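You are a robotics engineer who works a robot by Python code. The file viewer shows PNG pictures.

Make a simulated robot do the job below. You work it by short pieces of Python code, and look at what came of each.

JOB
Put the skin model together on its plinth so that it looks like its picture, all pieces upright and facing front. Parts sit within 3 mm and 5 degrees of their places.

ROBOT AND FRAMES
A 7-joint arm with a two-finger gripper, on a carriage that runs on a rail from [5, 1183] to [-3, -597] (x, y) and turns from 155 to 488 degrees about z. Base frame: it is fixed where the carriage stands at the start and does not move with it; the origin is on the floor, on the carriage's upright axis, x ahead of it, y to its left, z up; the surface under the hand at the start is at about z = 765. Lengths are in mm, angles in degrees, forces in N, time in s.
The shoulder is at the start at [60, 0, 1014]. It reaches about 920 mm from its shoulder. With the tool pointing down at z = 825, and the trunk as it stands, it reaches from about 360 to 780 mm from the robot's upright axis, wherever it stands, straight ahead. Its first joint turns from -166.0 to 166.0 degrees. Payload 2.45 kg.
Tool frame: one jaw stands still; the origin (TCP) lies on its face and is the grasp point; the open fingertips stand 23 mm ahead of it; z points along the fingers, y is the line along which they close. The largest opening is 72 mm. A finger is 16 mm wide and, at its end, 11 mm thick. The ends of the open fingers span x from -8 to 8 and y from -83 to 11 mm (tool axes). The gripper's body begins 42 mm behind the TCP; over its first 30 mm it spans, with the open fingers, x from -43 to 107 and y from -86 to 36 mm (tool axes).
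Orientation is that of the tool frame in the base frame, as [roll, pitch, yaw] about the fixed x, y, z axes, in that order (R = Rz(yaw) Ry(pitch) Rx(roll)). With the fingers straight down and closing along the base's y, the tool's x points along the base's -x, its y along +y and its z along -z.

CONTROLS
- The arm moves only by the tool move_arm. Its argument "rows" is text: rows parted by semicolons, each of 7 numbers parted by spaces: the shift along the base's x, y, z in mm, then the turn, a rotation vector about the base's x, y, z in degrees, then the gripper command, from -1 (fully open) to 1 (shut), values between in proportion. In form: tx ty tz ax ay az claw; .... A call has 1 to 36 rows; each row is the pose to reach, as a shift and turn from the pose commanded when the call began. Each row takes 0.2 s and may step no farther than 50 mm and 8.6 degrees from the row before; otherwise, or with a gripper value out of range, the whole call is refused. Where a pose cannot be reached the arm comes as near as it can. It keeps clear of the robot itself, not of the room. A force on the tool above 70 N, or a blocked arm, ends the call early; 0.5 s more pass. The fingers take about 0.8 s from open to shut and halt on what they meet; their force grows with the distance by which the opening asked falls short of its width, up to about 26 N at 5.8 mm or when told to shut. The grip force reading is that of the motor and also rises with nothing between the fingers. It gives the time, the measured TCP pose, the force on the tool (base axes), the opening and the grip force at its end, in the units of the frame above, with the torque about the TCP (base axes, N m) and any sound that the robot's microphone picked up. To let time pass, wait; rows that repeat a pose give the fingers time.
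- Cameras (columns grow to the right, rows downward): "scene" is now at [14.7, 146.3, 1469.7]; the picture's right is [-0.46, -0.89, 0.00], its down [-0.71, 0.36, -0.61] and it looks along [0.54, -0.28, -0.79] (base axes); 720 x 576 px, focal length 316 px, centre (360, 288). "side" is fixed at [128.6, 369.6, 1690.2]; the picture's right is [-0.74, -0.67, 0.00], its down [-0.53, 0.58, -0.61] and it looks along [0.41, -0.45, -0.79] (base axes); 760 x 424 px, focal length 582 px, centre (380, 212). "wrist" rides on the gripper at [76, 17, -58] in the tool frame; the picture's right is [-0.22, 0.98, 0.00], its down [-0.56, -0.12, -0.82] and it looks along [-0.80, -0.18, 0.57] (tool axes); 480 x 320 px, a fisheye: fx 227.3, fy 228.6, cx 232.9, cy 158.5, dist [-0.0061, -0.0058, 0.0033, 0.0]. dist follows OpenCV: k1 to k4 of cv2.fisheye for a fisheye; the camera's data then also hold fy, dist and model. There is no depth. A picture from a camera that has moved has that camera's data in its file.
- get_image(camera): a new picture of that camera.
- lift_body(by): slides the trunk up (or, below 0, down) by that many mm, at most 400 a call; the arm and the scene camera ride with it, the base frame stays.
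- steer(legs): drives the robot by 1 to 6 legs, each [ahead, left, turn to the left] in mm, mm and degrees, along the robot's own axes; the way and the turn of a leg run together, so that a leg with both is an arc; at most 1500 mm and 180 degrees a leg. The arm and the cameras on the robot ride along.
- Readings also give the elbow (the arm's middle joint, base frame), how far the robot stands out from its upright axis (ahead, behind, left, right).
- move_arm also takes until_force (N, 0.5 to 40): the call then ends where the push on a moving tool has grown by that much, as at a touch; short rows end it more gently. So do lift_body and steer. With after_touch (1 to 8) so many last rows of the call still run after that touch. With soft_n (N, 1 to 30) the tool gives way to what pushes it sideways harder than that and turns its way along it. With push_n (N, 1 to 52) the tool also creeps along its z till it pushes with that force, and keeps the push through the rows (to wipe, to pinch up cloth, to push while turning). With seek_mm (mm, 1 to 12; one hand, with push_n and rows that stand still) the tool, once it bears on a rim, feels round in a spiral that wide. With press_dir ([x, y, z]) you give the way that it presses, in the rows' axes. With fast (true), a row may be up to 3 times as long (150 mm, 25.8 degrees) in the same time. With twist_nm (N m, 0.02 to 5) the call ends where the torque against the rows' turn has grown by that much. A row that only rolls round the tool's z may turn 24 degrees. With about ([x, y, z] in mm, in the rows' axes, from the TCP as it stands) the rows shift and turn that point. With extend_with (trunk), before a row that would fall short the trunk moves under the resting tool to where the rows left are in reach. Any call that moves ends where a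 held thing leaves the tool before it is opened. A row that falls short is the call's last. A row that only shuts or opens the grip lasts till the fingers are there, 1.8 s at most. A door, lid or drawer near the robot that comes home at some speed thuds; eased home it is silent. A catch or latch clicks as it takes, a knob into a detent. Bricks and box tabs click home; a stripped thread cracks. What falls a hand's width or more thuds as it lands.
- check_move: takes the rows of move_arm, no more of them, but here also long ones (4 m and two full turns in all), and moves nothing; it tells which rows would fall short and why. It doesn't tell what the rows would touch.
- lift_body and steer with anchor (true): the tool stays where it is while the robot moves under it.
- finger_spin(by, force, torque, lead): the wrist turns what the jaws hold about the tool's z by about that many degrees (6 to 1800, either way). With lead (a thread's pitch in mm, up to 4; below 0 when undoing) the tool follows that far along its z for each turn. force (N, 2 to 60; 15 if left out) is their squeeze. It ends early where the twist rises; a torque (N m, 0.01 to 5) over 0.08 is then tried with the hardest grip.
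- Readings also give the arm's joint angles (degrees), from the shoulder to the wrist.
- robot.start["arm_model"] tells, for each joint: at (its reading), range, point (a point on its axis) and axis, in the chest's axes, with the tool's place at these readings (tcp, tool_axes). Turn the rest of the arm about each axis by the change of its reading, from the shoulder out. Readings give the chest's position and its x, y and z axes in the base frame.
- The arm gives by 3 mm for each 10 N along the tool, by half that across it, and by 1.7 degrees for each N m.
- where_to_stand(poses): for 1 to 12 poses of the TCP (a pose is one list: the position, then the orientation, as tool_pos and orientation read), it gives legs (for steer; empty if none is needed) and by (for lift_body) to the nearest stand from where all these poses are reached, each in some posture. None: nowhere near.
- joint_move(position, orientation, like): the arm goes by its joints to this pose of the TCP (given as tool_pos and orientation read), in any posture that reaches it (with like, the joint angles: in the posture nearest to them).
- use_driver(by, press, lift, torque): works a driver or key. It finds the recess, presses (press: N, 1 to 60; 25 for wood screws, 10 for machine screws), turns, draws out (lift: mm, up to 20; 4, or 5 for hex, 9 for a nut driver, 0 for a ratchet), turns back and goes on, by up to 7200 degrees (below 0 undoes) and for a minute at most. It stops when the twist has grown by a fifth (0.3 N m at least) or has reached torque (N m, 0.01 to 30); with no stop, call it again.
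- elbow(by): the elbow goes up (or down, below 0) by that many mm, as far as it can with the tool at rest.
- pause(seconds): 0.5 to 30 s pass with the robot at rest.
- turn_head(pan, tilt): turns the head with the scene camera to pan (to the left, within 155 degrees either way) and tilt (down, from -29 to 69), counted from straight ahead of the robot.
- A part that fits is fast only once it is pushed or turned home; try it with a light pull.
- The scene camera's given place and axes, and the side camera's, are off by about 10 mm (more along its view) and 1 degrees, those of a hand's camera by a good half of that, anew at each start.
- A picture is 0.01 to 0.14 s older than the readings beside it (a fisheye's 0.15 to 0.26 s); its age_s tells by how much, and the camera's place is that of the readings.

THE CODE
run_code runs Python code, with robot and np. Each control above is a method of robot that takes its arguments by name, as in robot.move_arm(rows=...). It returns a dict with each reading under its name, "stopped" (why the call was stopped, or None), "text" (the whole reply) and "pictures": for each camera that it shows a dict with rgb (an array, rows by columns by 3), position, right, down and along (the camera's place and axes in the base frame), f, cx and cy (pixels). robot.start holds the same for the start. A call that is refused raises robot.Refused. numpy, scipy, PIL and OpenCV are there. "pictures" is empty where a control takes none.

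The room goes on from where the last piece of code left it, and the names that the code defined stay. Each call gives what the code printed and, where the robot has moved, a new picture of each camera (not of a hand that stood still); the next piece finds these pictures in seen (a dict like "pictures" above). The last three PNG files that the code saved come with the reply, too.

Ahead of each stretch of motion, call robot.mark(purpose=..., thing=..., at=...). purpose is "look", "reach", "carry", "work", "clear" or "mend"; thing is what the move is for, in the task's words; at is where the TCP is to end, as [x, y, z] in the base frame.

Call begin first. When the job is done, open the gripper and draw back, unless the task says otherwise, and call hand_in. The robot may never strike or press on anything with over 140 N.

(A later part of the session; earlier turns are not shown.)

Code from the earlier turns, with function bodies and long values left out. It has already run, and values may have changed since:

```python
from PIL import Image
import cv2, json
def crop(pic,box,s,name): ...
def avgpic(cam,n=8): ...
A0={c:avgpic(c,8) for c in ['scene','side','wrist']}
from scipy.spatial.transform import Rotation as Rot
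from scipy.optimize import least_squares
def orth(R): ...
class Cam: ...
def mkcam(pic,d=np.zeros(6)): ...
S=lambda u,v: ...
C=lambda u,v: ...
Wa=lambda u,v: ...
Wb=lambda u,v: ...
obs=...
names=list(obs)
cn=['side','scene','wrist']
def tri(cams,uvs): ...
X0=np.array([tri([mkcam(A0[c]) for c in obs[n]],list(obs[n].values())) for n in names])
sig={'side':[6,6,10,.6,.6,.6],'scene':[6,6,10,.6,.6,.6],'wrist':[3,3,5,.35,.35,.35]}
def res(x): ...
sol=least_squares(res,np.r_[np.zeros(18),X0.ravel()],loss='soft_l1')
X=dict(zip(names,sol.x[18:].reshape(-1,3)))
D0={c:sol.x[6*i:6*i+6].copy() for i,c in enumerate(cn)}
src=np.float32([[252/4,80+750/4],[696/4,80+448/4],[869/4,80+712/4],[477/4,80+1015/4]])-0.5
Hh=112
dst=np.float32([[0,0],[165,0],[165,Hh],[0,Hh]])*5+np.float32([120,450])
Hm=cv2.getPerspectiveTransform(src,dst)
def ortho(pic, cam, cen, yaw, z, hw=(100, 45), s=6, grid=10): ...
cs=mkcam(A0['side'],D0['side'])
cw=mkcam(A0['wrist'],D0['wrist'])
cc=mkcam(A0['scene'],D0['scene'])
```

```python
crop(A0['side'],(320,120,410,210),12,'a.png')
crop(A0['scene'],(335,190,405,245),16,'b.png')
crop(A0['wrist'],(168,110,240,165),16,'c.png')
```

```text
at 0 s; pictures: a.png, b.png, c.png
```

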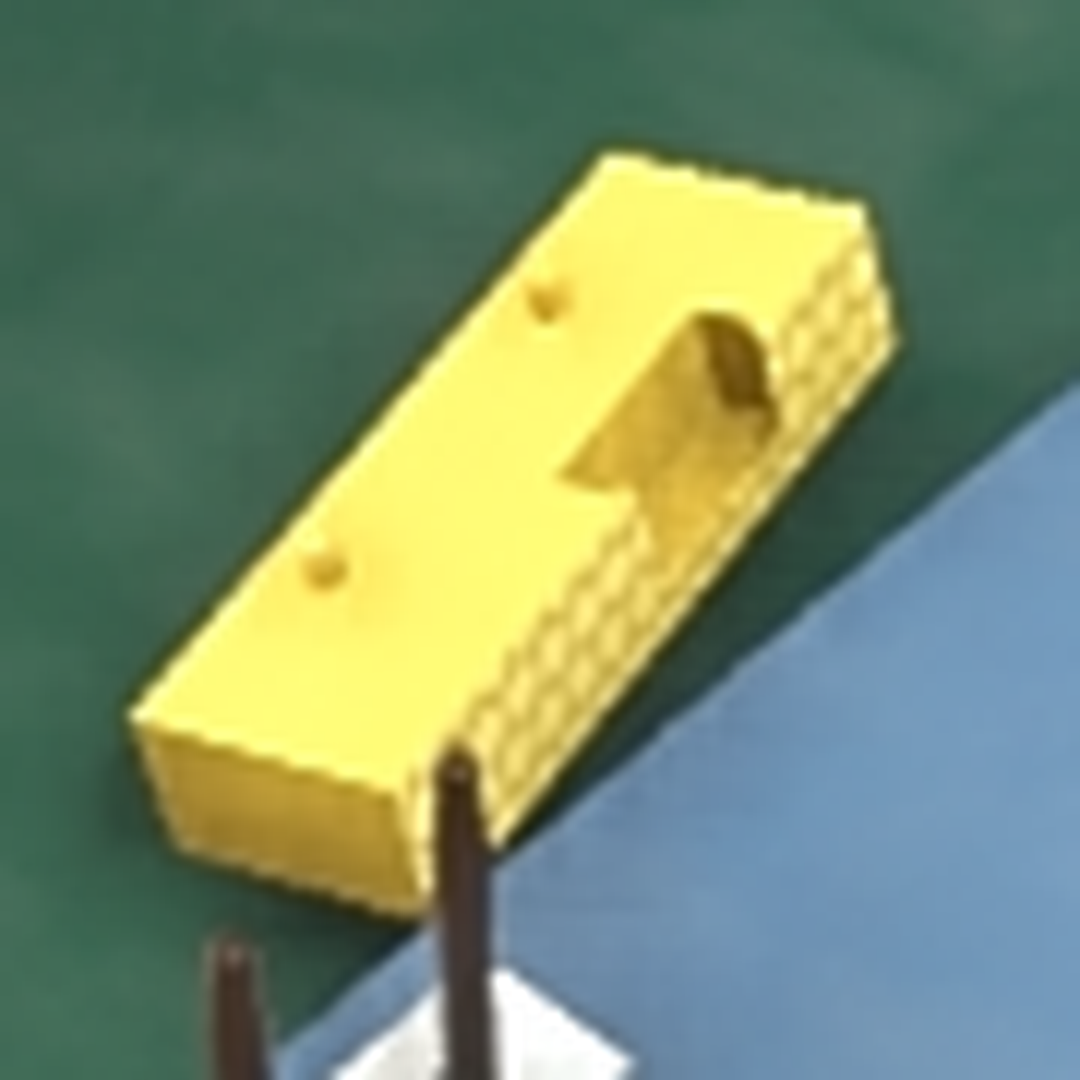

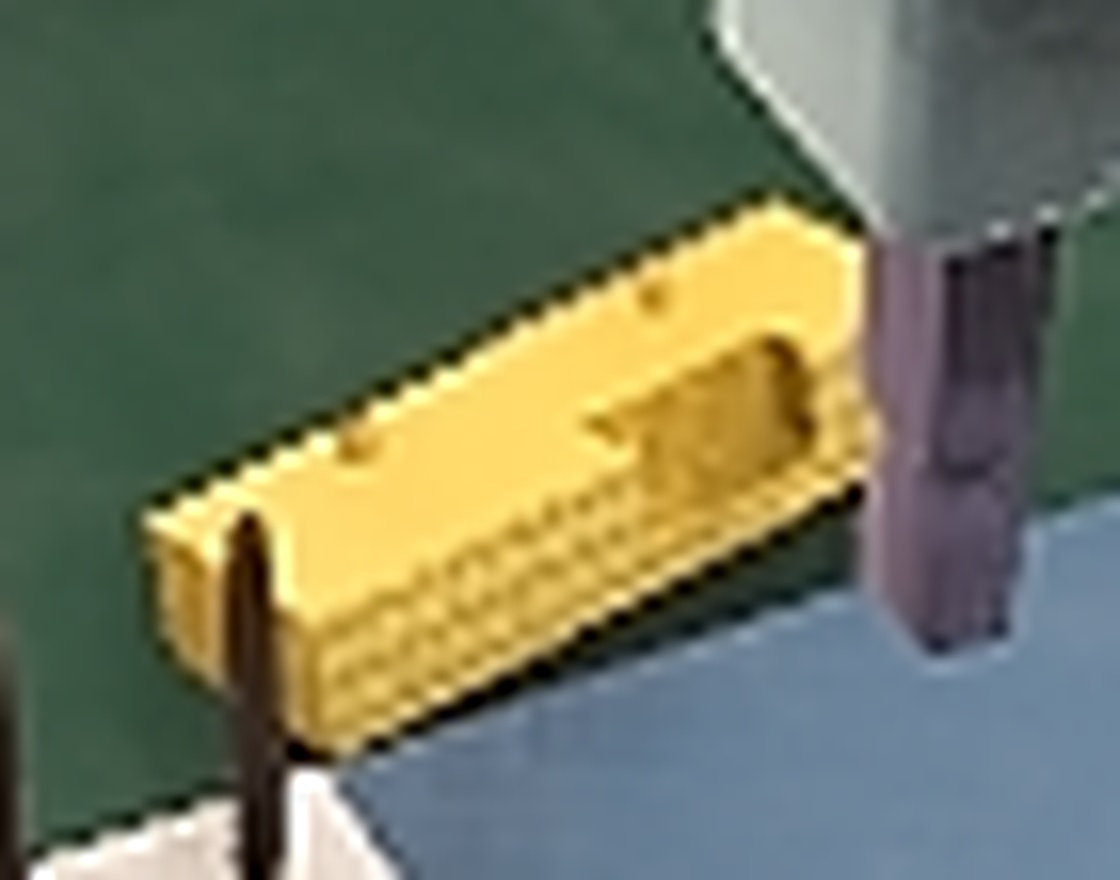

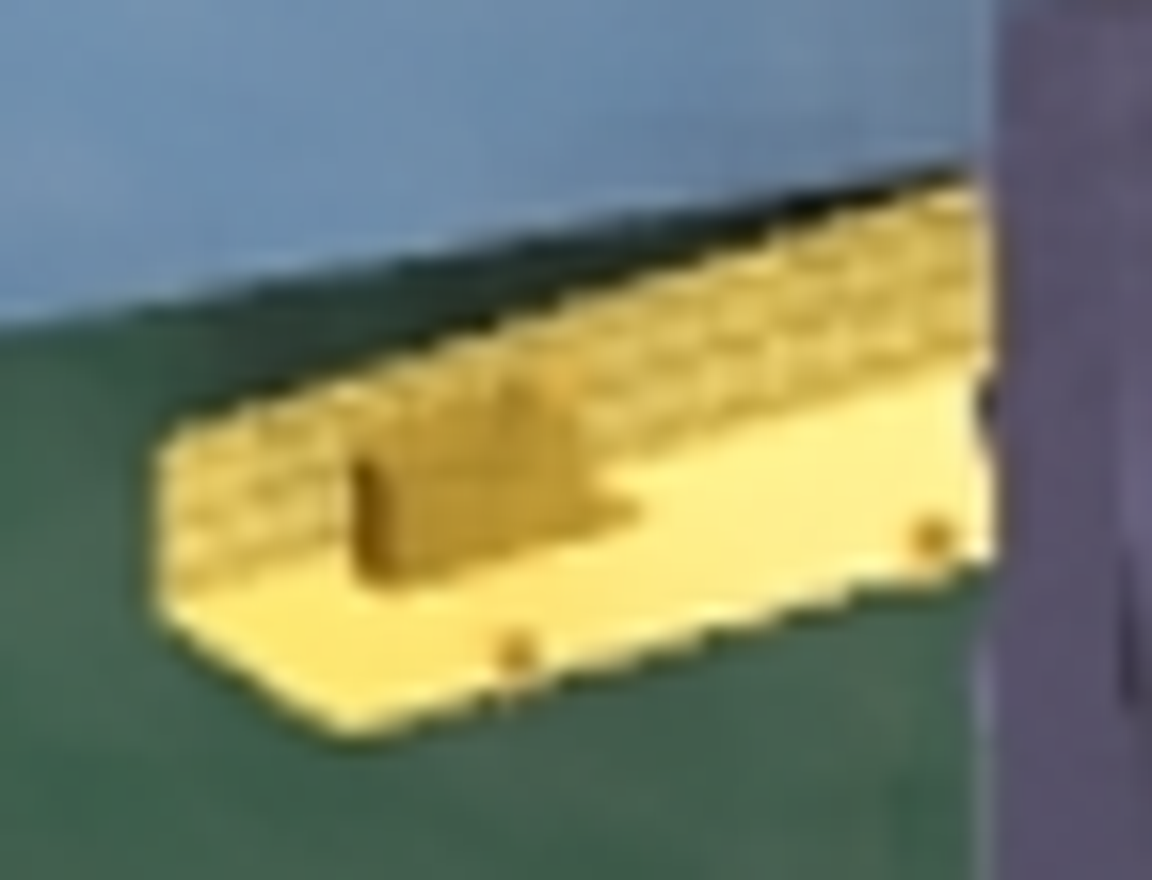

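```python
lib=r'''
import numpy as np, cv2
from scipy.spatial.transform import Rotation as Rot
from scipy import ndimage as ndi
def Rm(e): return Rot.from_euler('xyz',e,degrees=True).as_matrix()
def T6(v):
    T=np.eye(4); T[:3,:3]=Rm(v[3:6]); T[:3,3]=v[:3]; return T
def v6(T): return np.r_[T[:3,3],Rot.from_matrix(T[:3,:3]).as_euler('xyz',degrees=True)]
def Td(d):
    T=np.eye(4); T[:3,:3]=Rot.from_rotvec(np.radians(d[3:6])).as_matrix(); T[:3,3]=d[:3]; return T
def ap(T,X): return np.asarray(X,float)@T[:3,:3].T+T[:3,3]
inv=np.linalg.inv
def addp(n,val,sig,mean=None):
    val=np.array(val,float); PAR[n]=val.copy(); PRI[n]=(val.copy() if mean is None else np.array(mean,float),np.ones(len(val))*np.array(sig,float))
SL=['red','fat','derm','epi']
def dims(o):
    if o in SL: return np.r_[PAR['slab'],PAR['H_'+o]]
    return PAR['d_'+o]
def dimkeys(o):
    if o in SL: return ['slab','H_'+o]+({'fat':['slot','s_ves'],'derm':['slot','s_blue','s_ora','s_grn','holes'],'epi':['holes']}.get(o,[]))
    return ['d_'+o]+(['pegs'] if o=='pl' else [])
def slots(o): return [PAR['s_'+k] for k in {'fat':['ves'],'derm':['blue','ora','grn']}.get(o,[])]
ex,ey,ez=np.eye(3)
def edges(o):
    W,L,H=dims(o); a,b=W/2,L/2; E=[]
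    for z,nz in ((H,ez),(0,-ez)):
        E.append(((a,-b,z),(a,b,z),ex,nz))
        for s in (-1,1): E.append(((-a,s*b,z),(a,s*b,z),s*ey,nz))
    E.append(((-a,-b,0),(-a,b,0),-ex,-ez))
    for s in (-1,1):
        for t in (-1,1): E.append(((s*a,t*b,0),(s*a,t*b,H),s*ex,t*ey))
    y=b
    for (c,w,h) in slots(o):
        dp,lt,lw=PAR['slot']
        E.append(((-a,y,H),(-a,c+w/2-lw,H),-ex,ez)); y=c-w/2+lw
        E.append(((-a+dp,c-w/2,H),(-a+dp,c+w/2,H),-ex,ez))
        for s in (-1,1): E.append(((-a+lt,c+s*w/2,H),(-a+dp,c+s*w/2,H),-s*ey,ez))
    E.append(((-a,y,H),(-a,-b,H),-ex,ez))
    if o in('derm','epi'):
        hx,y1,y2,r1,r2=PAR['holes']; r=r1 if o=='derm' else r2
        for yy in (y1,y2):
            for t in np.arange(12)*np.pi/6:
                n=np.array([np.cos(t),np.sin(t),0]); c=np.array([hx,yy,H])+r*n; tt=np.cross(ez,n)*0.1
                E.append((c-tt,c+tt,ez,ez))
    return np.array(E,float)
def toolT(v): return v['tool']@Td(PAR['n_'+v['name']]) if 'n_'+v['name'] in PAR else v['tool']
def objT(v,o):
    k,n=v['poses'][o]
    return T6(PAR[n]) if k=='w' else toolT(v)@T6(PAR[n])
def picT(pic):
    T=np.eye(4); T[:3,:3]=orth(np.c_[pic['right'],pic['down'],pic['along']]); T[:3,3]=pic['position']; return T
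def vcam(v):
    if 'T' not in v: v['T']=picT(v['pic'])
    T=v['T']
    if v['cam']=='wrist': T=toolT(v)@inv(v['tool'])@T
    if v['cam']=='scene': T=T@Td(PAR['ns_'+v['name']])
    T=T@Td(PAR['c_'+v['cam']])
    c=Cam(T[:3,3],T[:3,:3],v['pic']); k=PAR['i_'+v['cam']]
    c.f*=1+k[0]/100; c.fy*=1+k[0]/100; c.cx+=k[1]; c.cy+=k[2]
    return c
def camkeys(v): return ['c_'+v['cam'],'i_'+v['cam']]+{'wrist':['n_'+v['name']],'scene':['ns_'+v['name']],'side':[]}[v['cam']]
def hit(p,X,T,lo,hi):
    Ti=inv(T); o=ap(Ti,p); d=ap(Ti,X)-o; d=np.where(np.abs(d)<1e-9,1e-9,d)
    t1=(np.array(lo)-o)/d; t2=(np.array(hi)-o)/d
    tn=np.minimum(t1,t2).max(1); tf=np.maximum(t1,t2).min(1)
    return (tn<tf)&(tn<1)&(tn>0)
def occl(v,cam,X,o):
    m=np.zeros(len(X),bool)
    for q in v['poses']:
        if q==o or q=='mat': continue
        W,L,H=dims(q); g=-1.0 if (o in SL and q in SL) else 0.8
        m|=hit(cam.p,X,objT(v,q),(-W/2-g,-L/2-g,1.5),(W/2+g,L/2+g,H-1.5))
    T=v['tool']; gp=v['gap']
    B=[((-11,-2,-45),(11,17,25)),((-11,-gp-17,-45),(11,-gp+2,25))]
    if v['cam']!='wrist': B+=[((-45,-90,-260),(45,50,-40)),((40,-15,-130),(112,45,-38))]
    else: B+=[((-43,-90,-100),(25,40,-41))]
    for lo,hi in B: m|=hit(cam.p,X,T,lo,hi)
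    for h in v.get('hairs',[]): m|=hit(cam.p,X,T6(np.r_[h,0,0,0]),(-7,-7,0),(7,7,86))
    return m
def samples(v,o,step=2.0):
    cam=vcam(v); T=objT(v,o); E=edges(o); I=[];Tt=[]
    pc=ap(inv(T),cam.p)
    for i,(a,b,n1,n2) in enumerate(E):
        if o=='mat' and min(a[2],b[2])<0.01: continue
        if o=='pl' and abs(a[2]-b[2])>1: continue
        if (o,i) in v.get('skip',()): continue
        d=pc-(a+b)/2; d/=np.linalg.norm(d); c1,c2=d@n1,d@n2
        if max(c1,c2)<0.06: continue
        ln=np.linalg.norm(b-a)
        if ln<0.3: I.append(i); Tt.append(.5); continue
        if -0.01<min(c1,c2)<0.06: continue
        ts=np.linspace(0,1,41); uv=cam.proj(ap(T,a+ts[:,None]*(b-a)))
        s=np.r_[0,np.cumsum(np.linalg.norm(np.diff(uv,axis=0),axis=1))]
        if s[-1]<4.2: continue
        n=int(np.clip((s[-1]-4)/step+1,1,40))
        for t in np.interp(np.linspace(2,s[-1]-2,n) if n>1 else [s[-1]/2],s,ts): I.append(i); Tt.append(t)
    I=np.array(I,int); Tt=np.array(Tt)
    if len(I)==0: return None
    Xo=E[I,0]+Tt[:,None]*(E[I,1]-E[I,0]); dd=E[I,1]-E[I,0]; dd/=np.linalg.norm(dd,axis=1)[:,None]
    X=ap(T,Xo); uv=cam.proj(X); tg=cam.proj(ap(T,Xo+0.1*dd))-uv; tg/=np.linalg.norm(tg,axis=1)[:,None]
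    h,w=v['pic']['rgb'].shape[:2]
    ok=(uv[:,0]>4)&(uv[:,0]<w-4)&(uv[:,1]>4)&(uv[:,1]<h-4)&~occl(v,cam,X,o)&(((X-cam.p)@cam.R[:,2])>0)
    if v['cam']=='wrist': ok&=np.hypot(uv[:,0]-cam.cx,uv[:,1]-cam.cy)<238
    if 'mask' in v: ok&=~v['mask'][np.clip(uv[:,1].astype(int),0,h-1),np.clip(uv[:,0].astype(int),0,w-1)]
    if ok.sum()==0: return None
    return I[ok],Tt[ok],uv[ok],tg[ok]
def measure(v,r=2.5,thr=9,objs=None):
    img=v['pic']['rgbf']; M=v.setdefault('M',{})
    for o in (objs or v['poses']):
        M.pop(o,None)
        if o not in v['poses'] or o in v.get('ignore',()): continue
        s=samples(v,o)
        if s is None: continue
        I,Tt,uv,tg=s; n=np.c_[-tg[:,1],tg[:,0]]
        ds=np.arange(-r-1.5,r+1.51,0.25); prof=0
        for k in (-1,-.5,0,.5,1):
            Q=uv[:,None,:]+ds[None,:,None]*n[:,None,:]+k*tg[:,None,:]-0.5
            prof=prof+np.stack([ndi.map_coordinates(img[...,c],[Q[...,1],Q[...,0]],order=1,mode='nearest') for c in range(3)],-1)/5
        g=np.linalg.norm(ndi.gaussian_filter1d(prof,2.0,axis=1,order=1,mode='nearest'),axis=2)*4
        pk=(g>=np.roll(g,1,1))&(g>=np.roll(g,-1,1))&(np.abs(ds)<=r)[None]
        sc=g*pk*np.exp(-0.5*(ds/(0.8*r))**2)[None]; j=np.clip(sc.argmax(1),1,len(ds)-2); ii=np.arange(len(j))
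        g0,g1,g2=g[ii,j-1],g[ii,j],g[ii,j+1]; off=ds[j]+0.25*0.5*(g0-g2)/(g0-2*g1+g2-1e-9)
        ok=(g1>thr)&(sc.max(1)>0)
        if ok.sum(): M[o]=(I[ok],Tt[ok],(uv+off[:,None]*n)[ok],n[ok])
def eres(v,o):
    I,Tt,q,n=v['M'][o]; E=edges(o)
    X=ap(objT(v,o),E[I,0]+Tt[:,None]*(E[I,1]-E[I,0]))
    return ((vcam(v).proj(X)-q)*n).sum(1)
def blocks(views):
    B=[]
    for v in views:
        for o in v.get('M',{}):
            k,n=v['poses'][o]; I=v['M'][o][0]; cnt=np.bincount(I)[I]
            w=1/np.sqrt(0.3**2+cnt*0.13**2)*v.get('w',1)*(0.6 if o=='mat' else 1)
            B.append((lambda v=v,o=o:eres(v,o),set(camkeys(v)+dimkeys(o)+[n]+(['n_'+v['name']] if k=='h' else [])),w,0.45))
        for (fn,keys,uv,sg) in v.get('pts',[]):
            B.append((lambda v=v,fn=fn,uv=uv:vcam(v).proj(fn(v))[0]-uv,set(camkeys(v)+keys),1/sg,3*sg))
    for fn,keys in CON.values(): B.append((fn,set(keys),1.0,1e3))
    return B
def solve(views,free=None,it=3):
    global COV,IDX
    B=blocks(views); used=set().union(*[b[1] for b in B])
    free=[k for k in PAR if k in used and (free is None or k in free)]
    idx={};n=0
    for k in free: idx[k]=np.arange(n,n+len(PAR[k])); n+=len(PAR[k])
    for _ in range(it):
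        H=np.zeros((n,n)); g=np.zeros(n)
        for fn,keys,w,c in B:
            ks=[k for k in keys if k in idx]
            if not ks: continue
            r=fn(); J=[]
            for k in ks:
                for i in range(len(PAR[k])):
                    PAR[k][i]+=1e-3; J.append((fn()-r)/1e-3); PAR[k][i]-=1e-3
            J=np.array(J).T; ww=w**2/(1+(r/c)**2); ii=np.concatenate([idx[k] for k in ks])
            H[np.ix_(ii,ii)]+=J.T@(J*ww[:,None]); g[ii]+=J.T@(ww*r)
        for k in free:
            m,s=PRI[k]; H[idx[k],idx[k]]+=1/s**2; g[idx[k]]+=(PAR[k]-m)/s**2
        d=-np.linalg.solve(H,g)
        for k in free: PAR[k]+=d[idx[k]]
    COV=inv(H); IDX=idx
def show(*ks):
    for k in ks: print(k,PAR[k],'+-',np.sqrt(np.diag(COV)[IDX[k]]) if k in IDX else '')
def draw(v,box=None,s=3,name=None,pts=True):
    rgb=v['pic']['rgb']; box=box or (0,0,rgb.shape[1],rgb.shape[0])
    im=Image.fromarray(rgb).crop(box); im=np.array(im.resize((int(im.width*s),int(im.height*s)),Image.BICUBIC))
    f=lambda p:(int((p[0]-box[0])*s),int((p[1]-box[1])*s))
    for o in v['poses']:
        sm=samples(v,o)
        if sm is None: continue
        for p,t in zip(sm[2],sm[3]): cv2.line(im,f(p-t*.8),f(p+t*.8),(0,255,255),1)
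        if pts and o in v.get('M',{}):
            for p in v['M'][o][2]: cv2.circle(im,f(p),1,(255,0,255),-1)
    if name: Image.fromarray(im).save(name)
    return im
def rms(views):
    for v in views: print(v['name'],v['cam'],{o:(len(v['M'][o][0]),round(float(np.median(np.abs(eres(v,o)))),2)) for o in v.get('M',{})})
'''
open('lib.py','w').write(lib); PAR={};PRI={};CON={}; exec(lib)
for c in cn:
    addp('c_'+c,D0[c],{'side':[7,7,15,.7,.7,.7],'scene':[7,7,15,.7,.7,.7],'wrist':[4,4,6,.4,.4,.4]}[c],np.zeros(6))
    addp('i_'+c,[0,0,0],[0.5,1,1])
addp('slab',[56,164.5],3)
for o,h in zip(SL,[15.5,32,49,15]): addp('H_'+o,[h],2)
addp('slot',[15.7,3,3],[1,.5,.5]); addp('s_ves',[-23.3,49.5,22],1); addp('s_blue',[49.3,31,39.5],1); addp('s_ora',[-9.3,25,30],1); addp('s_grn',[-59.5,18.6,34.5],1)
addp('holes',[6.3,16.2,-34.8,5.2,5.3],1)
addp('d_pl',[101,195,20],3); addp('pegs',[14.5,67.5,7],1.5); addp('d_mat',[304,590,2],[5,5,.001]); addp('d_hold',[33,92,29],4)
addp('d_ves',[10.5,47.5,21.5],2); addp('d_blue',[10.5,29,39],2); addp('d_ora',[10.5,23,29.5],2); addp('d_grn',[10.5,16.6,34],2)
flat=[20,20,20,.02,.02,20]
for nm,uv,z in [('ves',S(936,330),791),('ora',S(1003,277),799),('grn',S(543,665),804),('blue',S(417,826),809)]: print(nm,cs.onz(uv,z))
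for nm,uvs,z in [('ves',[S(905,357),S(968,305)],791),('ora',[S(989,266),S(1020,293)],799),('grn',[S(537,648),S(553,681)],804),('blue',[S(381,833),S(453,819)],809)]:
    a,b=cs.onz(uvs,z); print(nm,a,b,np.degrees(np.arctan2(*(a-b)[[1,0]])))
im=[np.array(Image.fromarray(A0[c]['rgb']).crop(b).resize((400,400),Image.BICUBIC)) for c,b in [('side',(333,277,361,305)),('scene',(308,278,328,298)),('wrist',(300,47,326,73)),('side',(300,318,330,348)),('scene',(274,294,298,318)),('wrist',(345,35,375,65)),('side',(446,180,474,208)),('scene',(414,244,434,264)),('wrist',(137,69,163,95))]]
Image.fromarray(np.vstack([np.hstack(im[i:i+3]) for i in (0,3,6)])).save('a.png')
```

```text
ves [[ 524.98 -265.51  791.  ]]
ora [[ 517.33 -310.68  799.  ]]
grn [[531.9   15.73 804.  ]]
blue [[514.7  111.09 809.  ]]
ves [ 525.86 -241.17  791.  ] [ 522.88 -289.58  791.  ] 86.47041062827441
ora [ 527.23 -311.88  799.  ] [ 504.35 -307.81  799.  ] -10.091620204757248
grn [540.11  11.1  804.  ] [522.78  18.75 804.  ] -23.834110378530525
blue [523.81 123.61 809.  ] [505.55  98.52 809.  ] 53.93889016548215
at 0 s; pictures: a.png
```

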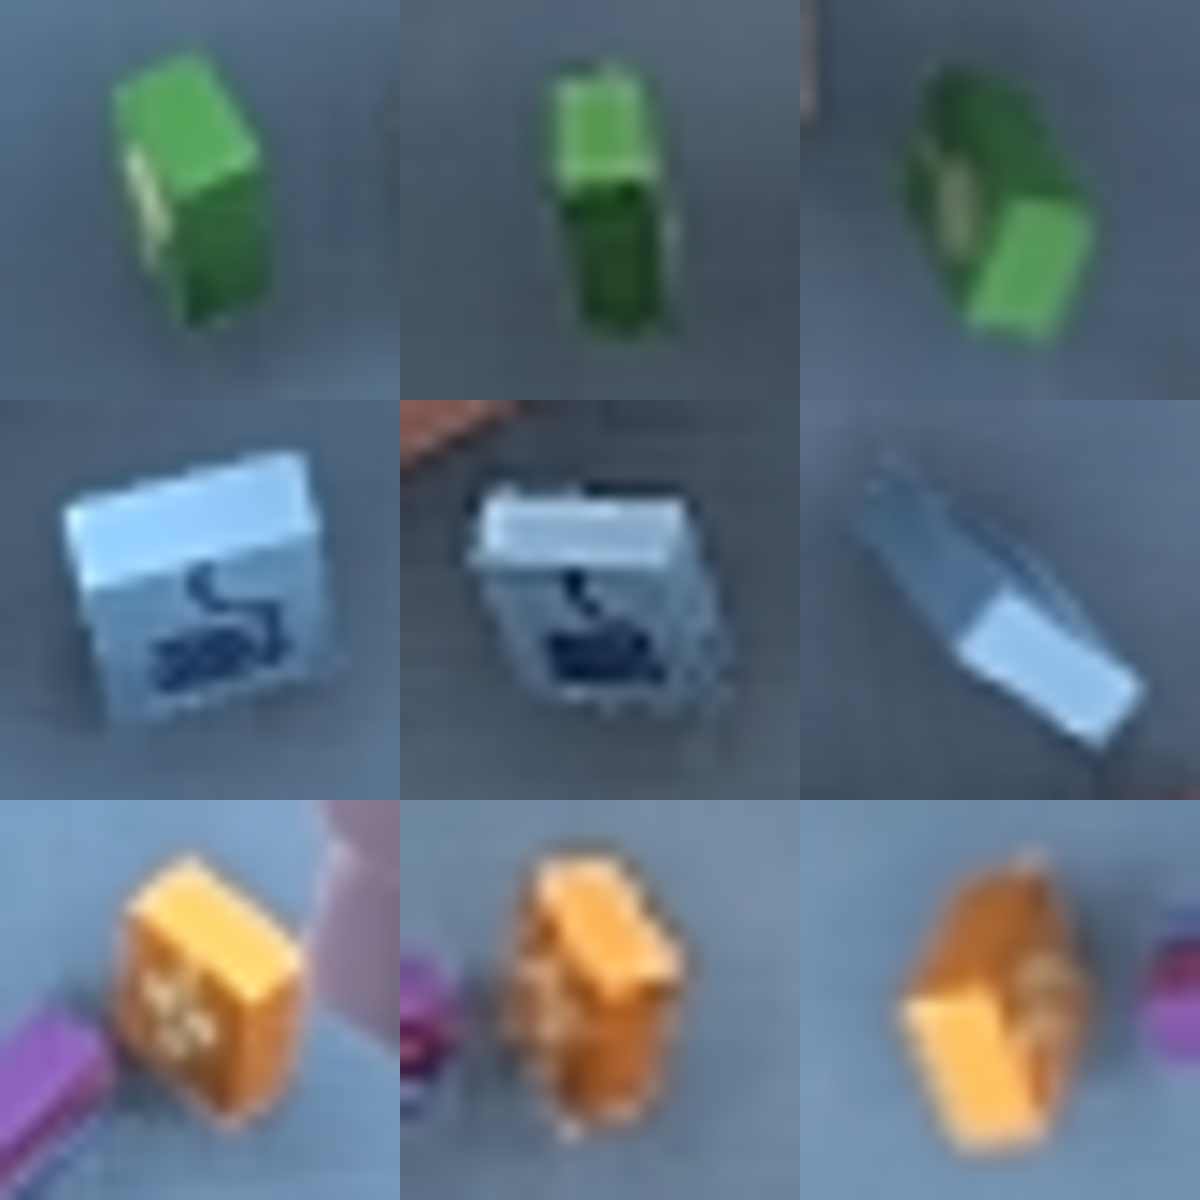

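```python
addp('pl0',[468.4,-106.2,770.3,0,0,0],flat); addp('mat0',[529.4,-106.2,768.2,0,0,0],flat); addp('hold0',[636.6,-106.5,770,0,0,0],flat)
lo=[20,20,20,1,1,20]
addp('red0',[423.5,-314.3,767,0,0,0],lo); addp('epi0',[422.2,98,771,0,0,0],lo); addp('derm0',[597,140.3,772,0,0,190.2],lo)
addp('fat0',[727,-243,766,0,13,11],[20,20,20,10,10,20])
addp('ves0',[524.5,-265.3,769,0,0,-3.5],flat); addp('ora0',[516,-310,769.5,0,0,-100],flat); addp('grn0',[531.5,15,770,0,0,-114],flat); addp('blue0',[514.7,111,770,0,0,-36],flat)
POSES={o:('w',o+'0') for o in ['pl','mat','hold','red','epi','derm','fat','ves','ora','grn','blue']}
HAIRS=[np.array([637,-81.3,798.]),np.array([636.5,-132,798.])]
VIEWS=[]; VN={}
def addview(name,cam,pic,rd):
    v=dict(name=name+'_'+cam,cam=cam,pic=pic,tool=T6(np.r_[rd['tool_pos'],rd['orientation']]),gap=rd['finger_gap'],poses=dict(POSES),hairs=list(HAIRS),rd={k:x for k,x in rd.items() if k not in('pictures','arm_model')})
    if cam=='wrist': addp('n_'+v['name'],np.zeros(6),[.3,.3,.3,.08,.08,.08])
    if cam=='scene': addp('ns_'+v['name'],np.zeros(6),[.5,.5,.5,.1,.1,.1])
    VN[v['name']]=v; return v
for c in cn: VIEWS.append(addview('v0',c,A0[c],robot.start))
def polymask(v,poly):
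    m=np.zeros(v['pic']['rgb'].shape[:2],np.uint8); cv2.fillPoly(m,[np.int32(poly)],1); v['mask']=(m>0)|v.get('mask',False)
polymask(VN['v0_scene'],[(476,215),(440,340),(720,340),(720,215)])
for r in (3,2.5,2,1.5,1.5):
    for v in VIEWS: measure(v,r)
    solve(VIEWS,it=2)
rms(VIEWS); show(*PAR)
draw(VN['v0_side'],(210,120,550,424),4,'a.png'); draw(VN['v0_scene'],(210,190,480,380),5,'b.png'); draw(VN['v0_wrist'],(80,0,420,170),4,'c.png');
```

```text
v0_side side {'pl': (192, 0.08), 'mat': (103, 0.09), 'hold': (76, 0.05), 'red': (99, 0.07), 'epi': (188, 0.07), 'derm': (216, 0.06), 'fat': (115, 0.1), 'ves': (34, 0.1), 'ora': (18, 0.21), 'grn': (24, 0.19), 'blue': (32, 0.11)}
v0_scene scene {'pl': (143, 0.1), 'mat': (103, 0.1), 'hold': (48, 0.04), 'red': (77, 0.04), 'epi': (139, 0.09), 'derm': (119, 0.05), 'fat': (52, 0.09), 'ves': (21, 0.06), 'ora': (11, 0.2), 'grn': (12, 0.14), 'blue': (19, 0.21)}
v0_wrist wrist {'pl': (155, 0.11), 'mat': (84, 0.1), 'hold': (34, 0.11), 'red': (149, 0.05), 'epi': (86, 0.08), 'derm': (167, 0.07), 'fat': (70, 0.11), 'ves': (36, 0.09), 'ora': (21, 0.17), 'grn': (20, 0.17), 'blue': (30, 0.14)}
c_side [ -3.53  -3.13 -22.49   0.33   0.34   0.65] +- [3.91 3.5  6.49 0.18 0.24 0.27]
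i_side [-0.15 -0.08  0.33] +- [0.41 0.94 0.96]
c_scene [-1.28 -2.36  5.24 -0.29 -0.47 -0.41] +- [3.43 3.27 5.82 0.25 0.26 0.27]
i_scene [ 0.06 -0.16 -0.07] +- [0.44 0.82 0.9 ]
c_wrist [-1.61 -3.11  1.96  0.25  0.16 -0.05] +- [2.87 2.91 4.   0.22 0.27 0.22]
i_wrist [0.11 0.08 0.53] +- [0.31 0.84 0.73]
slab [ 56.53 163.44] +- [0.31 0.77]
H_red [14.53] +- [0.46]
H_fat [32.45] +- [0.37]
H_derm [50.8] +- [0.49]
H_epi [1.2] +- [0.54]
slot [16.47  3.    3.  ] +- [0.2 0.5 0.5]
s_ves [-22.98  49.68  22.  ] +- [0.6  0.82 1.  ]
s_blue [48.94 31.04 39.5 ] +- [0.36 0.51 1.  ]
s_ora [-9.2 24.8 30. ] +- [0.29 0.49 1.  ]
s_grn [-59.09  18.59  34.5 ] +- [0.38 0.48 1.  ]
holes [  6.2   16.29 -34.68   4.75   4.92] +- [0.13 0.16 0.21 0.09 0.08]
d_pl [101.94 193.54  17.68] +- [0.56 0.93 0.56]
pegs [14.5 67.5  7. ] +- [1.5 1.5 1.5]
d_mat [305.25 590.58   2.  ] +- [1.57 2.83 0.  ]
d_hold [35.15 92.17 27.4 ] +- [0.39 0.56 0.48]
d_ves [12.   48.12 21.55] +- [0.31 0.63 0.59]
d_blue [12.35 30.41 33.64] +- [0.29 0.37 0.77]
d_ora [12.46 24.23 27.68] +- [0.39 0.63 0.75]
d_grn [11.95 18.13 33.2 ] +- [0.3  0.44 0.74]
pl0 [ 468.   -105.5   772.08    0.     -0.     -0.27] +- [3.69 3.21 3.76 0.02 0.02 0.32]
mat0 [ 529.24 -105.66  766.43    0.     -0.     -0.22] +- [3.81 3.52 3.83 0.02 0.02 0.31]
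hold0 [ 636.61 -106.37  770.03   -0.     -0.     -0.21] +- [3.88 3.55 3.9  0.02 0.02 0.42]
red0 [ 421.95 -310.01  769.87   -0.33   -0.13   -0.2 ] +- [4.02 3.38 3.91 0.36 0.54 0.35]
epi0 [422.71  99.   785.11   0.14   0.03  -0.13] +- [3.64 3.25 3.7  0.28 0.58 0.33]
derm0 [597.42 141.13 770.05  -0.11   0.19 190.04] +- [3.83 3.62 3.85 0.22 0.33 0.32]
fat0 [ 724.19 -243.86  762.56   -0.34   11.44   10.89] +- [4.26 3.93 4.07 0.31 0.42 0.4 ]
ves0 [ 523.5  -263.92  770.12   -0.      0.     -0.2 ] +- [3.99 3.46 3.98 0.02 0.02 0.66]
ora0 [ 515.17 -309.72  772.54   -0.     -0.    -99.96] +- [4.15 3.64 4.26 0.02 0.02 1.57]
grn0 [ 531.61   15.89  771.86    0.     -0.   -111.68] +- [3.67 3.33 3.8  0.02 0.02 1.36]
blue0 [513.51 113.   776.97   0.    -0.   -33.76] +- [3.68 3.39 3.82 0.02 0.02 0.86]
ns_v0_scene [-0.01 -0.01  0.01 -0.01 -0.01 -0.01] +- [0.5 0.5 0.5 0.1 0.1 0.1]
n_v0_wrist [ 0.01 -0.01  0.02 -0.    0.01 -0.01] +- [0.3  0.3  0.3  0.08 0.08 0.08]
at 0 s; pictures: a.png, b.png, c.png
```

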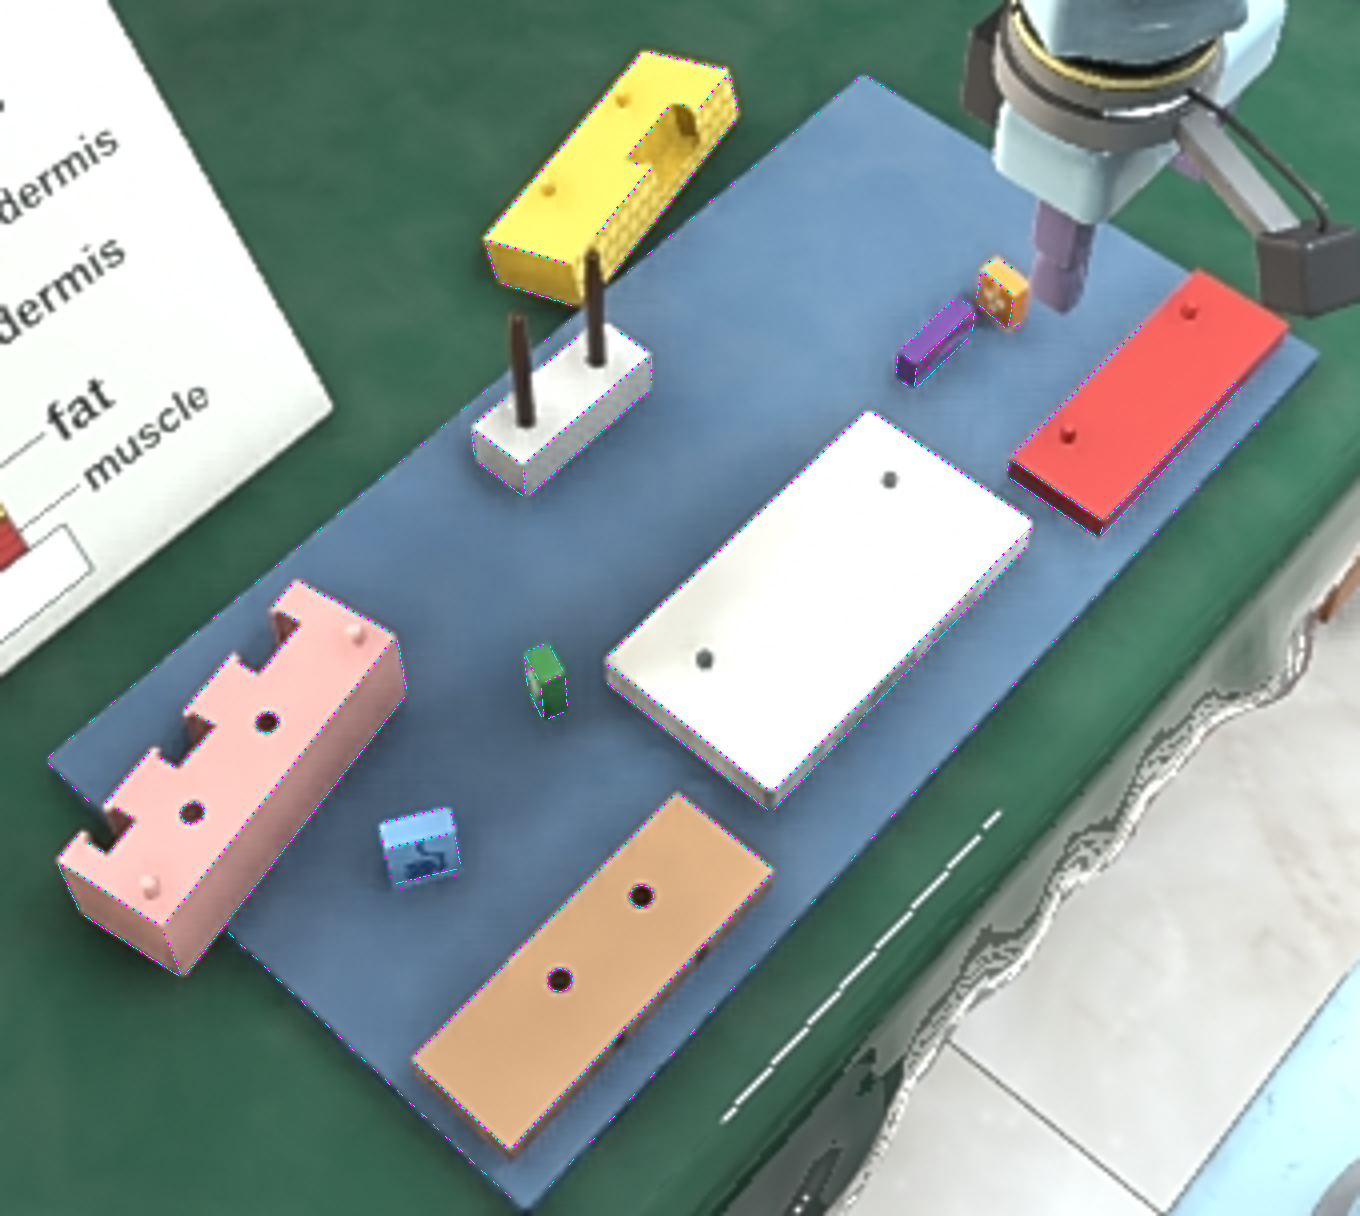

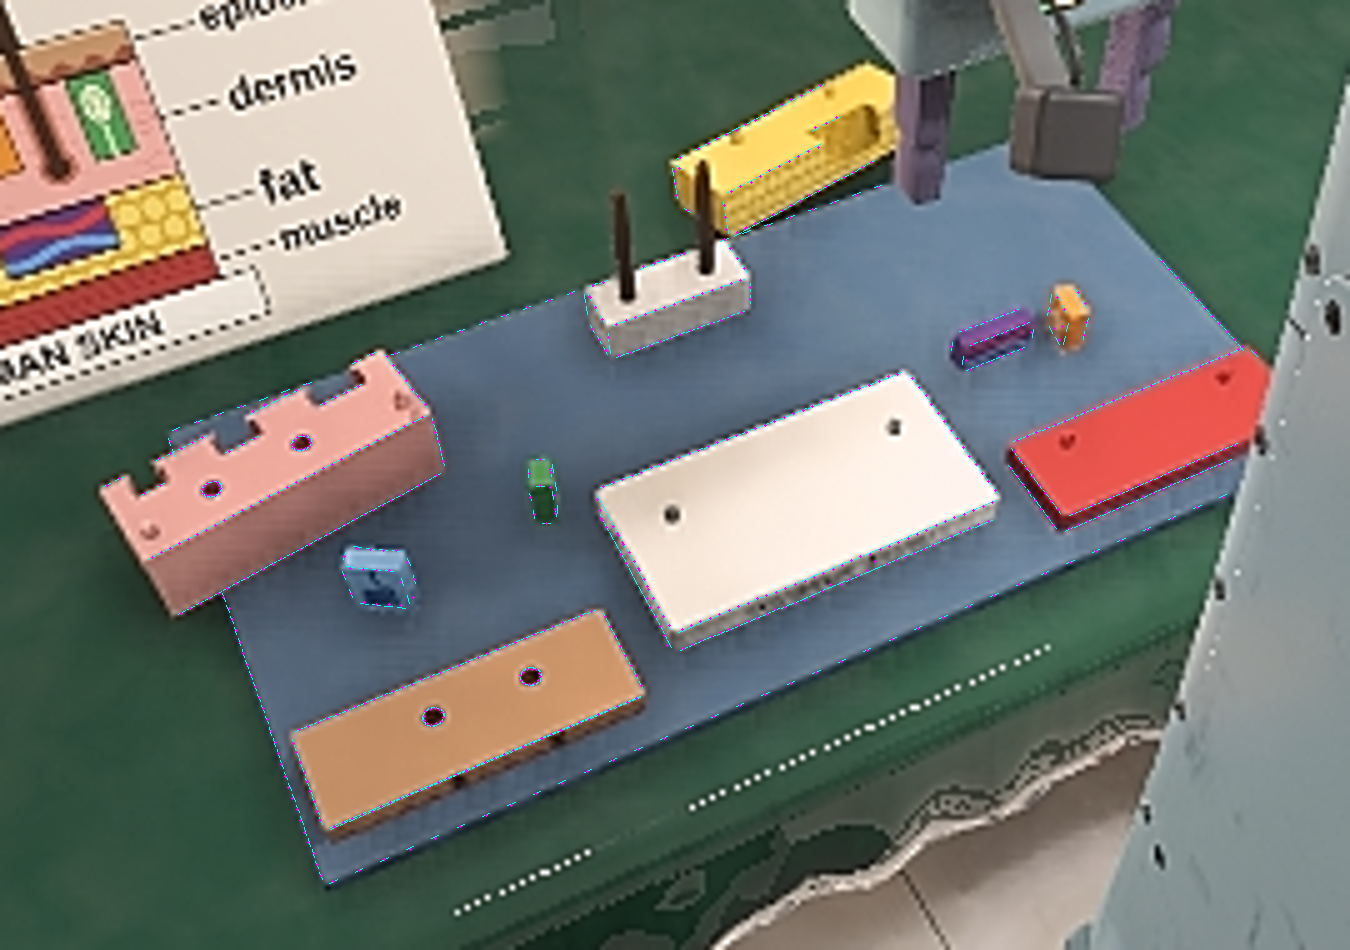

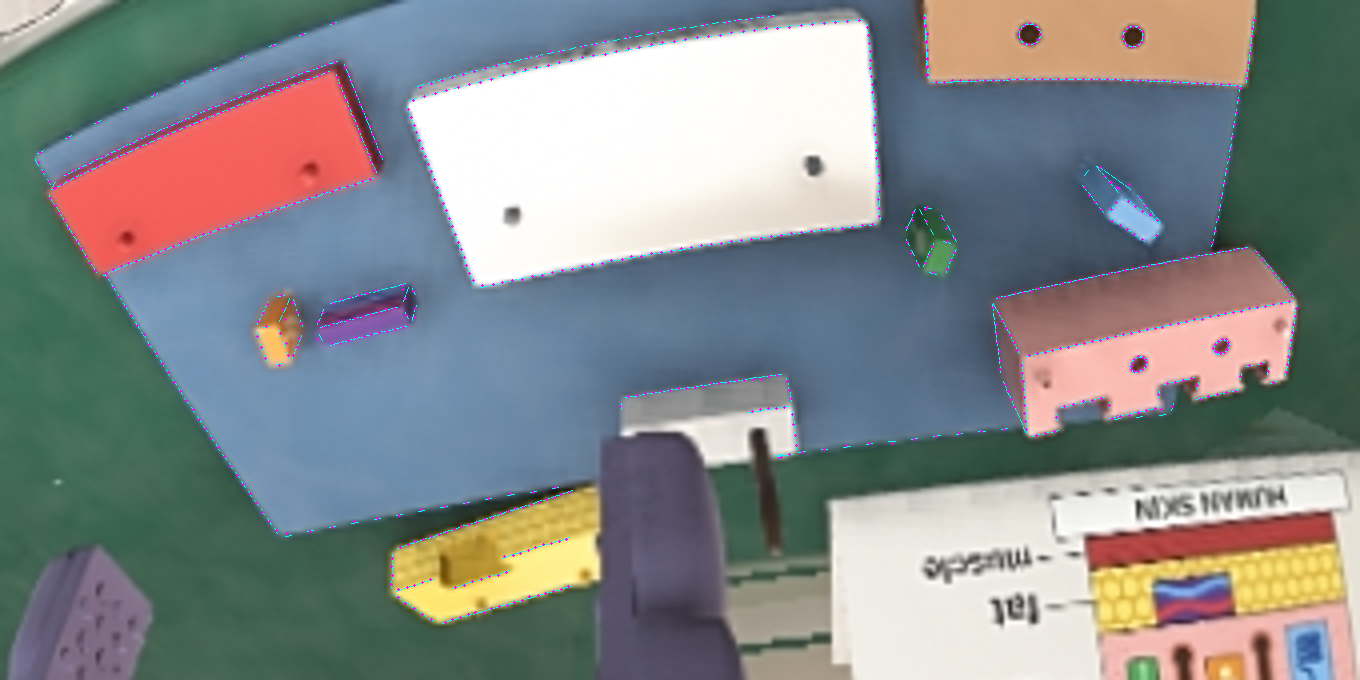

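```python
lib=lib.replace("        if -0.01<min(c1,c2)<0.06: continue\n","""        if -0.01<min(c1,c2)<0.06: continue
        if o=='mat' and min(c1,c2)>0: continue
        if max(a[2],b[2])<0.01:
            m=(a+b)/2; q=cam.proj(ap(T,[m,m+(b-a)/ln,m+ez*dims(o)[2]])); t_=(q[1]-q[0])/np.linalg.norm(q[1]-q[0]); w_=q[2]-q[0]
            if abs(t_[0]*w_[1]-t_[1]*w_[0])<3.5: continue
""")
open('lib.py','w').write(lib); exec(lib)
onmat=['pl0','hold0','red0','epi0','derm0','ves0','ora0','grn0','blue0']
for k in onmat:
    o=k[:-1]; dz=PAR[k][2]-770; PAR[k][2]=770
    if o in SL: PAR['H_'+o][0]+=dz
    else: PAR['d_'+o][2]+=dz
    PRI[k][1][3:5]=0.05
PAR['mat0'][2]=768
CON['onmat']=(lambda:np.array([PAR[k][2]-PAR['mat0'][2]-2 for k in onmat])/0.1,onmat+['mat0'])
for r in (2,1.5,1.5):
    for v in VIEWS: measure(v,r)
    solve(VIEWS,it=2)
show(*PAR)
v=VN['v0_wrist']; cam=vcam(v)
print('cam in tool',v6(inv(v['tool'])@v['T']))
def drawfing(v,im,box,s):
    cam=vcam(v); g=v['gap']; T=toolT(v)
    for y0,y1 in ((0,11),(-g,-g-11)):
        for a,b in [((8,y0,23),(8,y0,-30)),((-8,y0,23),(-8,y0,-30)),((8,y0,23),(-8,y0,23)),((8,y0,23),(8,y1,23)),((8,y1,23),(8,y1,0))]:
            uv=cam.proj(ap(T,np.linspace(a,b,10)))
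            cv2.polylines(im,[np.int32((uv-box[:2])*s)],False,(255,255,0),1)
    return im
box=(30,90,300,270); Image.fromarray(drawfing(v,draw(v,box,5),np.array(box),5)).save('a.png')
R0=Rm([180,0,180])
def Rpsi(psi): return Rm([0,0,psi])@R0
CMD=dict(p=np.array([374.3,-103.7,1108.0]),R=R0.copy(),g=-1.0)
def rowstr(L):
    return '; '.join(' '.join('%.3f'%x for x in np.r_[p-CMD['p'],np.degrees(Rot.from_matrix(R@CMD['R'].T).as_rotvec()),g]) for p,R,g in L)
def chk(*L): return robot.check_move(rows=rowstr([(np.array(p,float),R,CMD['g']) for p,R in L]))['text']
print(chk(([390,-310,920],Rpsi(90)),([390,-310,795],Rpsi(90)),([440,-105,860],Rpsi(90)),([440,-105,815],Rpsi(90))))
Tf=T6(PAR['fat0']); Rf=Tf[:3,:3]@Rpsi(90)
print(chk(([440,-105,900],Rpsi(90)),(ap(Tf,[-30,12,110]),Rf),(ap(Tf,[-28,12,32]),Rf)))
print(chk(([440,-105,950],Rpsi(0)),([625,160,900],Rpsi(-80)),([625,160,815],Rpsi(-80))))
```

```text
c_side [ -3.4   -2.43 -24.05   0.45   0.3    0.7 ] +- [3.79 3.33 6.54 0.16 0.22 0.25]
i_side [-0.12 -0.14  0.32] +- [0.4  0.94 0.96]
c_scene [-0.71 -1.62  4.51 -0.13 -0.52 -0.38] +- [3.43 3.25 5.84 0.23 0.24 0.26]
i_scene [ 0.05 -0.13 -0.02] +- [0.45 0.83 0.9 ]
c_wrist [-1.66 -2.95  1.87  0.05  0.14 -0.02] +- [2.87 2.9  4.   0.19 0.27 0.2 ]
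i_wrist [-0.03 -0.04  0.36] +- [0.3  0.82 0.71]
slab [ 56.73 163.62] +- [0.31 0.79]
H_red [14.52] +- [0.62]
H_fat [32.35] +- [0.36]
H_derm [50.23] +- [0.38]
H_epi [14.93] +- [0.52]
slot [16.54  3.    3.  ] +- [0.2 0.5 0.5]
s_ves [-22.91  49.69  22.  ] +- [0.6  0.82 1.  ]
s_blue [48.96 31.05 39.5 ] +- [0.36 0.51 1.  ]
s_ora [-9.19 24.81 30.  ] +- [0.29 0.49 1.  ]
s_grn [-59.09  18.6   34.5 ] +- [0.38 0.48 1.  ]
holes [  6.27  16.3  -34.69   4.76   4.93] +- [0.13 0.16 0.22 0.09 0.08]
d_pl [102.12 193.48  18.73] +- [0.57 0.96 0.54]
pegs [14.5 67.5  7. ] +- [1.5 1.5 1.5]
d_mat [304.01 588.24   2.  ] +- [4.96 2.84 0.  ]
d_hold [35.21 92.12 27.23] +- [0.39 0.59 0.43]
d_ves [12.01 48.12 21.38] +- [0.31 0.63 0.55]
d_blue [12.4  30.09 39.44] +- [0.28 0.55 0.55]
d_ora [12.3  24.17 28.01] +- [0.4  0.63 0.66]
d_grn [11.98 18.   33.86] +- [0.29 0.44 0.55]
pl0 [ 469.13 -105.72  772.45    0.     -0.     -0.3 ] +- [3.58 3.1  3.71 0.05 0.05 0.32]
mat0 [ 529.62 -105.37  770.44   -0.     -0.     -0.26] +- [4.6  3.28 3.71 0.02 0.02 0.33]
hold0 [ 637.52 -106.37  772.43   -0.     -0.     -0.21] +- [3.81 3.47 3.72 0.05 0.05 0.42]
red0 [ 422.52 -309.39  772.42   -0.01    0.     -0.08] +- [3.91 3.27 3.72 0.05 0.05 0.35]
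epi0 [423.82  98.9  772.44   0.    -0.    -0.16] +- [3.51 3.12 3.72 0.05 0.05 0.32]
derm0 [598.3  141.   772.42  -0.01   0.   190.01] +- [3.7  3.48 3.72 0.05 0.05 0.31]
fat0 [ 725.   -243.78  765.41   -0.34   11.42   10.95] +- [4.21 3.87 3.92 0.28 0.39 0.4 ]
ves0 [ 524.35 -263.83  772.43   -0.      0.     -0.22] +- [3.88 3.37 3.72 0.05 0.05 0.66]
ora0 [ 517.   -310.9   772.44   -0.     -0.    -98.82] +- [3.98 3.44 3.72 0.05 0.05 1.56]
grn0 [ 532.97   15.7   772.45    0.     -0.   -111.77] +- [3.57 3.22 3.71 0.05 0.05 1.36]
blue0 [514.57 112.8  772.45   0.    -0.   -33.66] +- [3.57 3.28 3.72 0.05 0.05 0.87]
ns_v0_scene [-0.   -0.01  0.01 -0.   -0.01 -0.01] +- [0.5 0.5 0.5 0.1 0.1 0.1]
n_v0_wrist [ 0.01 -0.01  0.02 -0.   -0.   -0.01] +- [0.3  0.3  0.3  0.08 0.08 0.08]
cam in tool [ 77.1   18.2  -58.2  -55.04  -0.   102.53]
every row is in reach
every row is in reach
every row is in reach
at 0 s; pictures: scene, wrist, side, a.png
```

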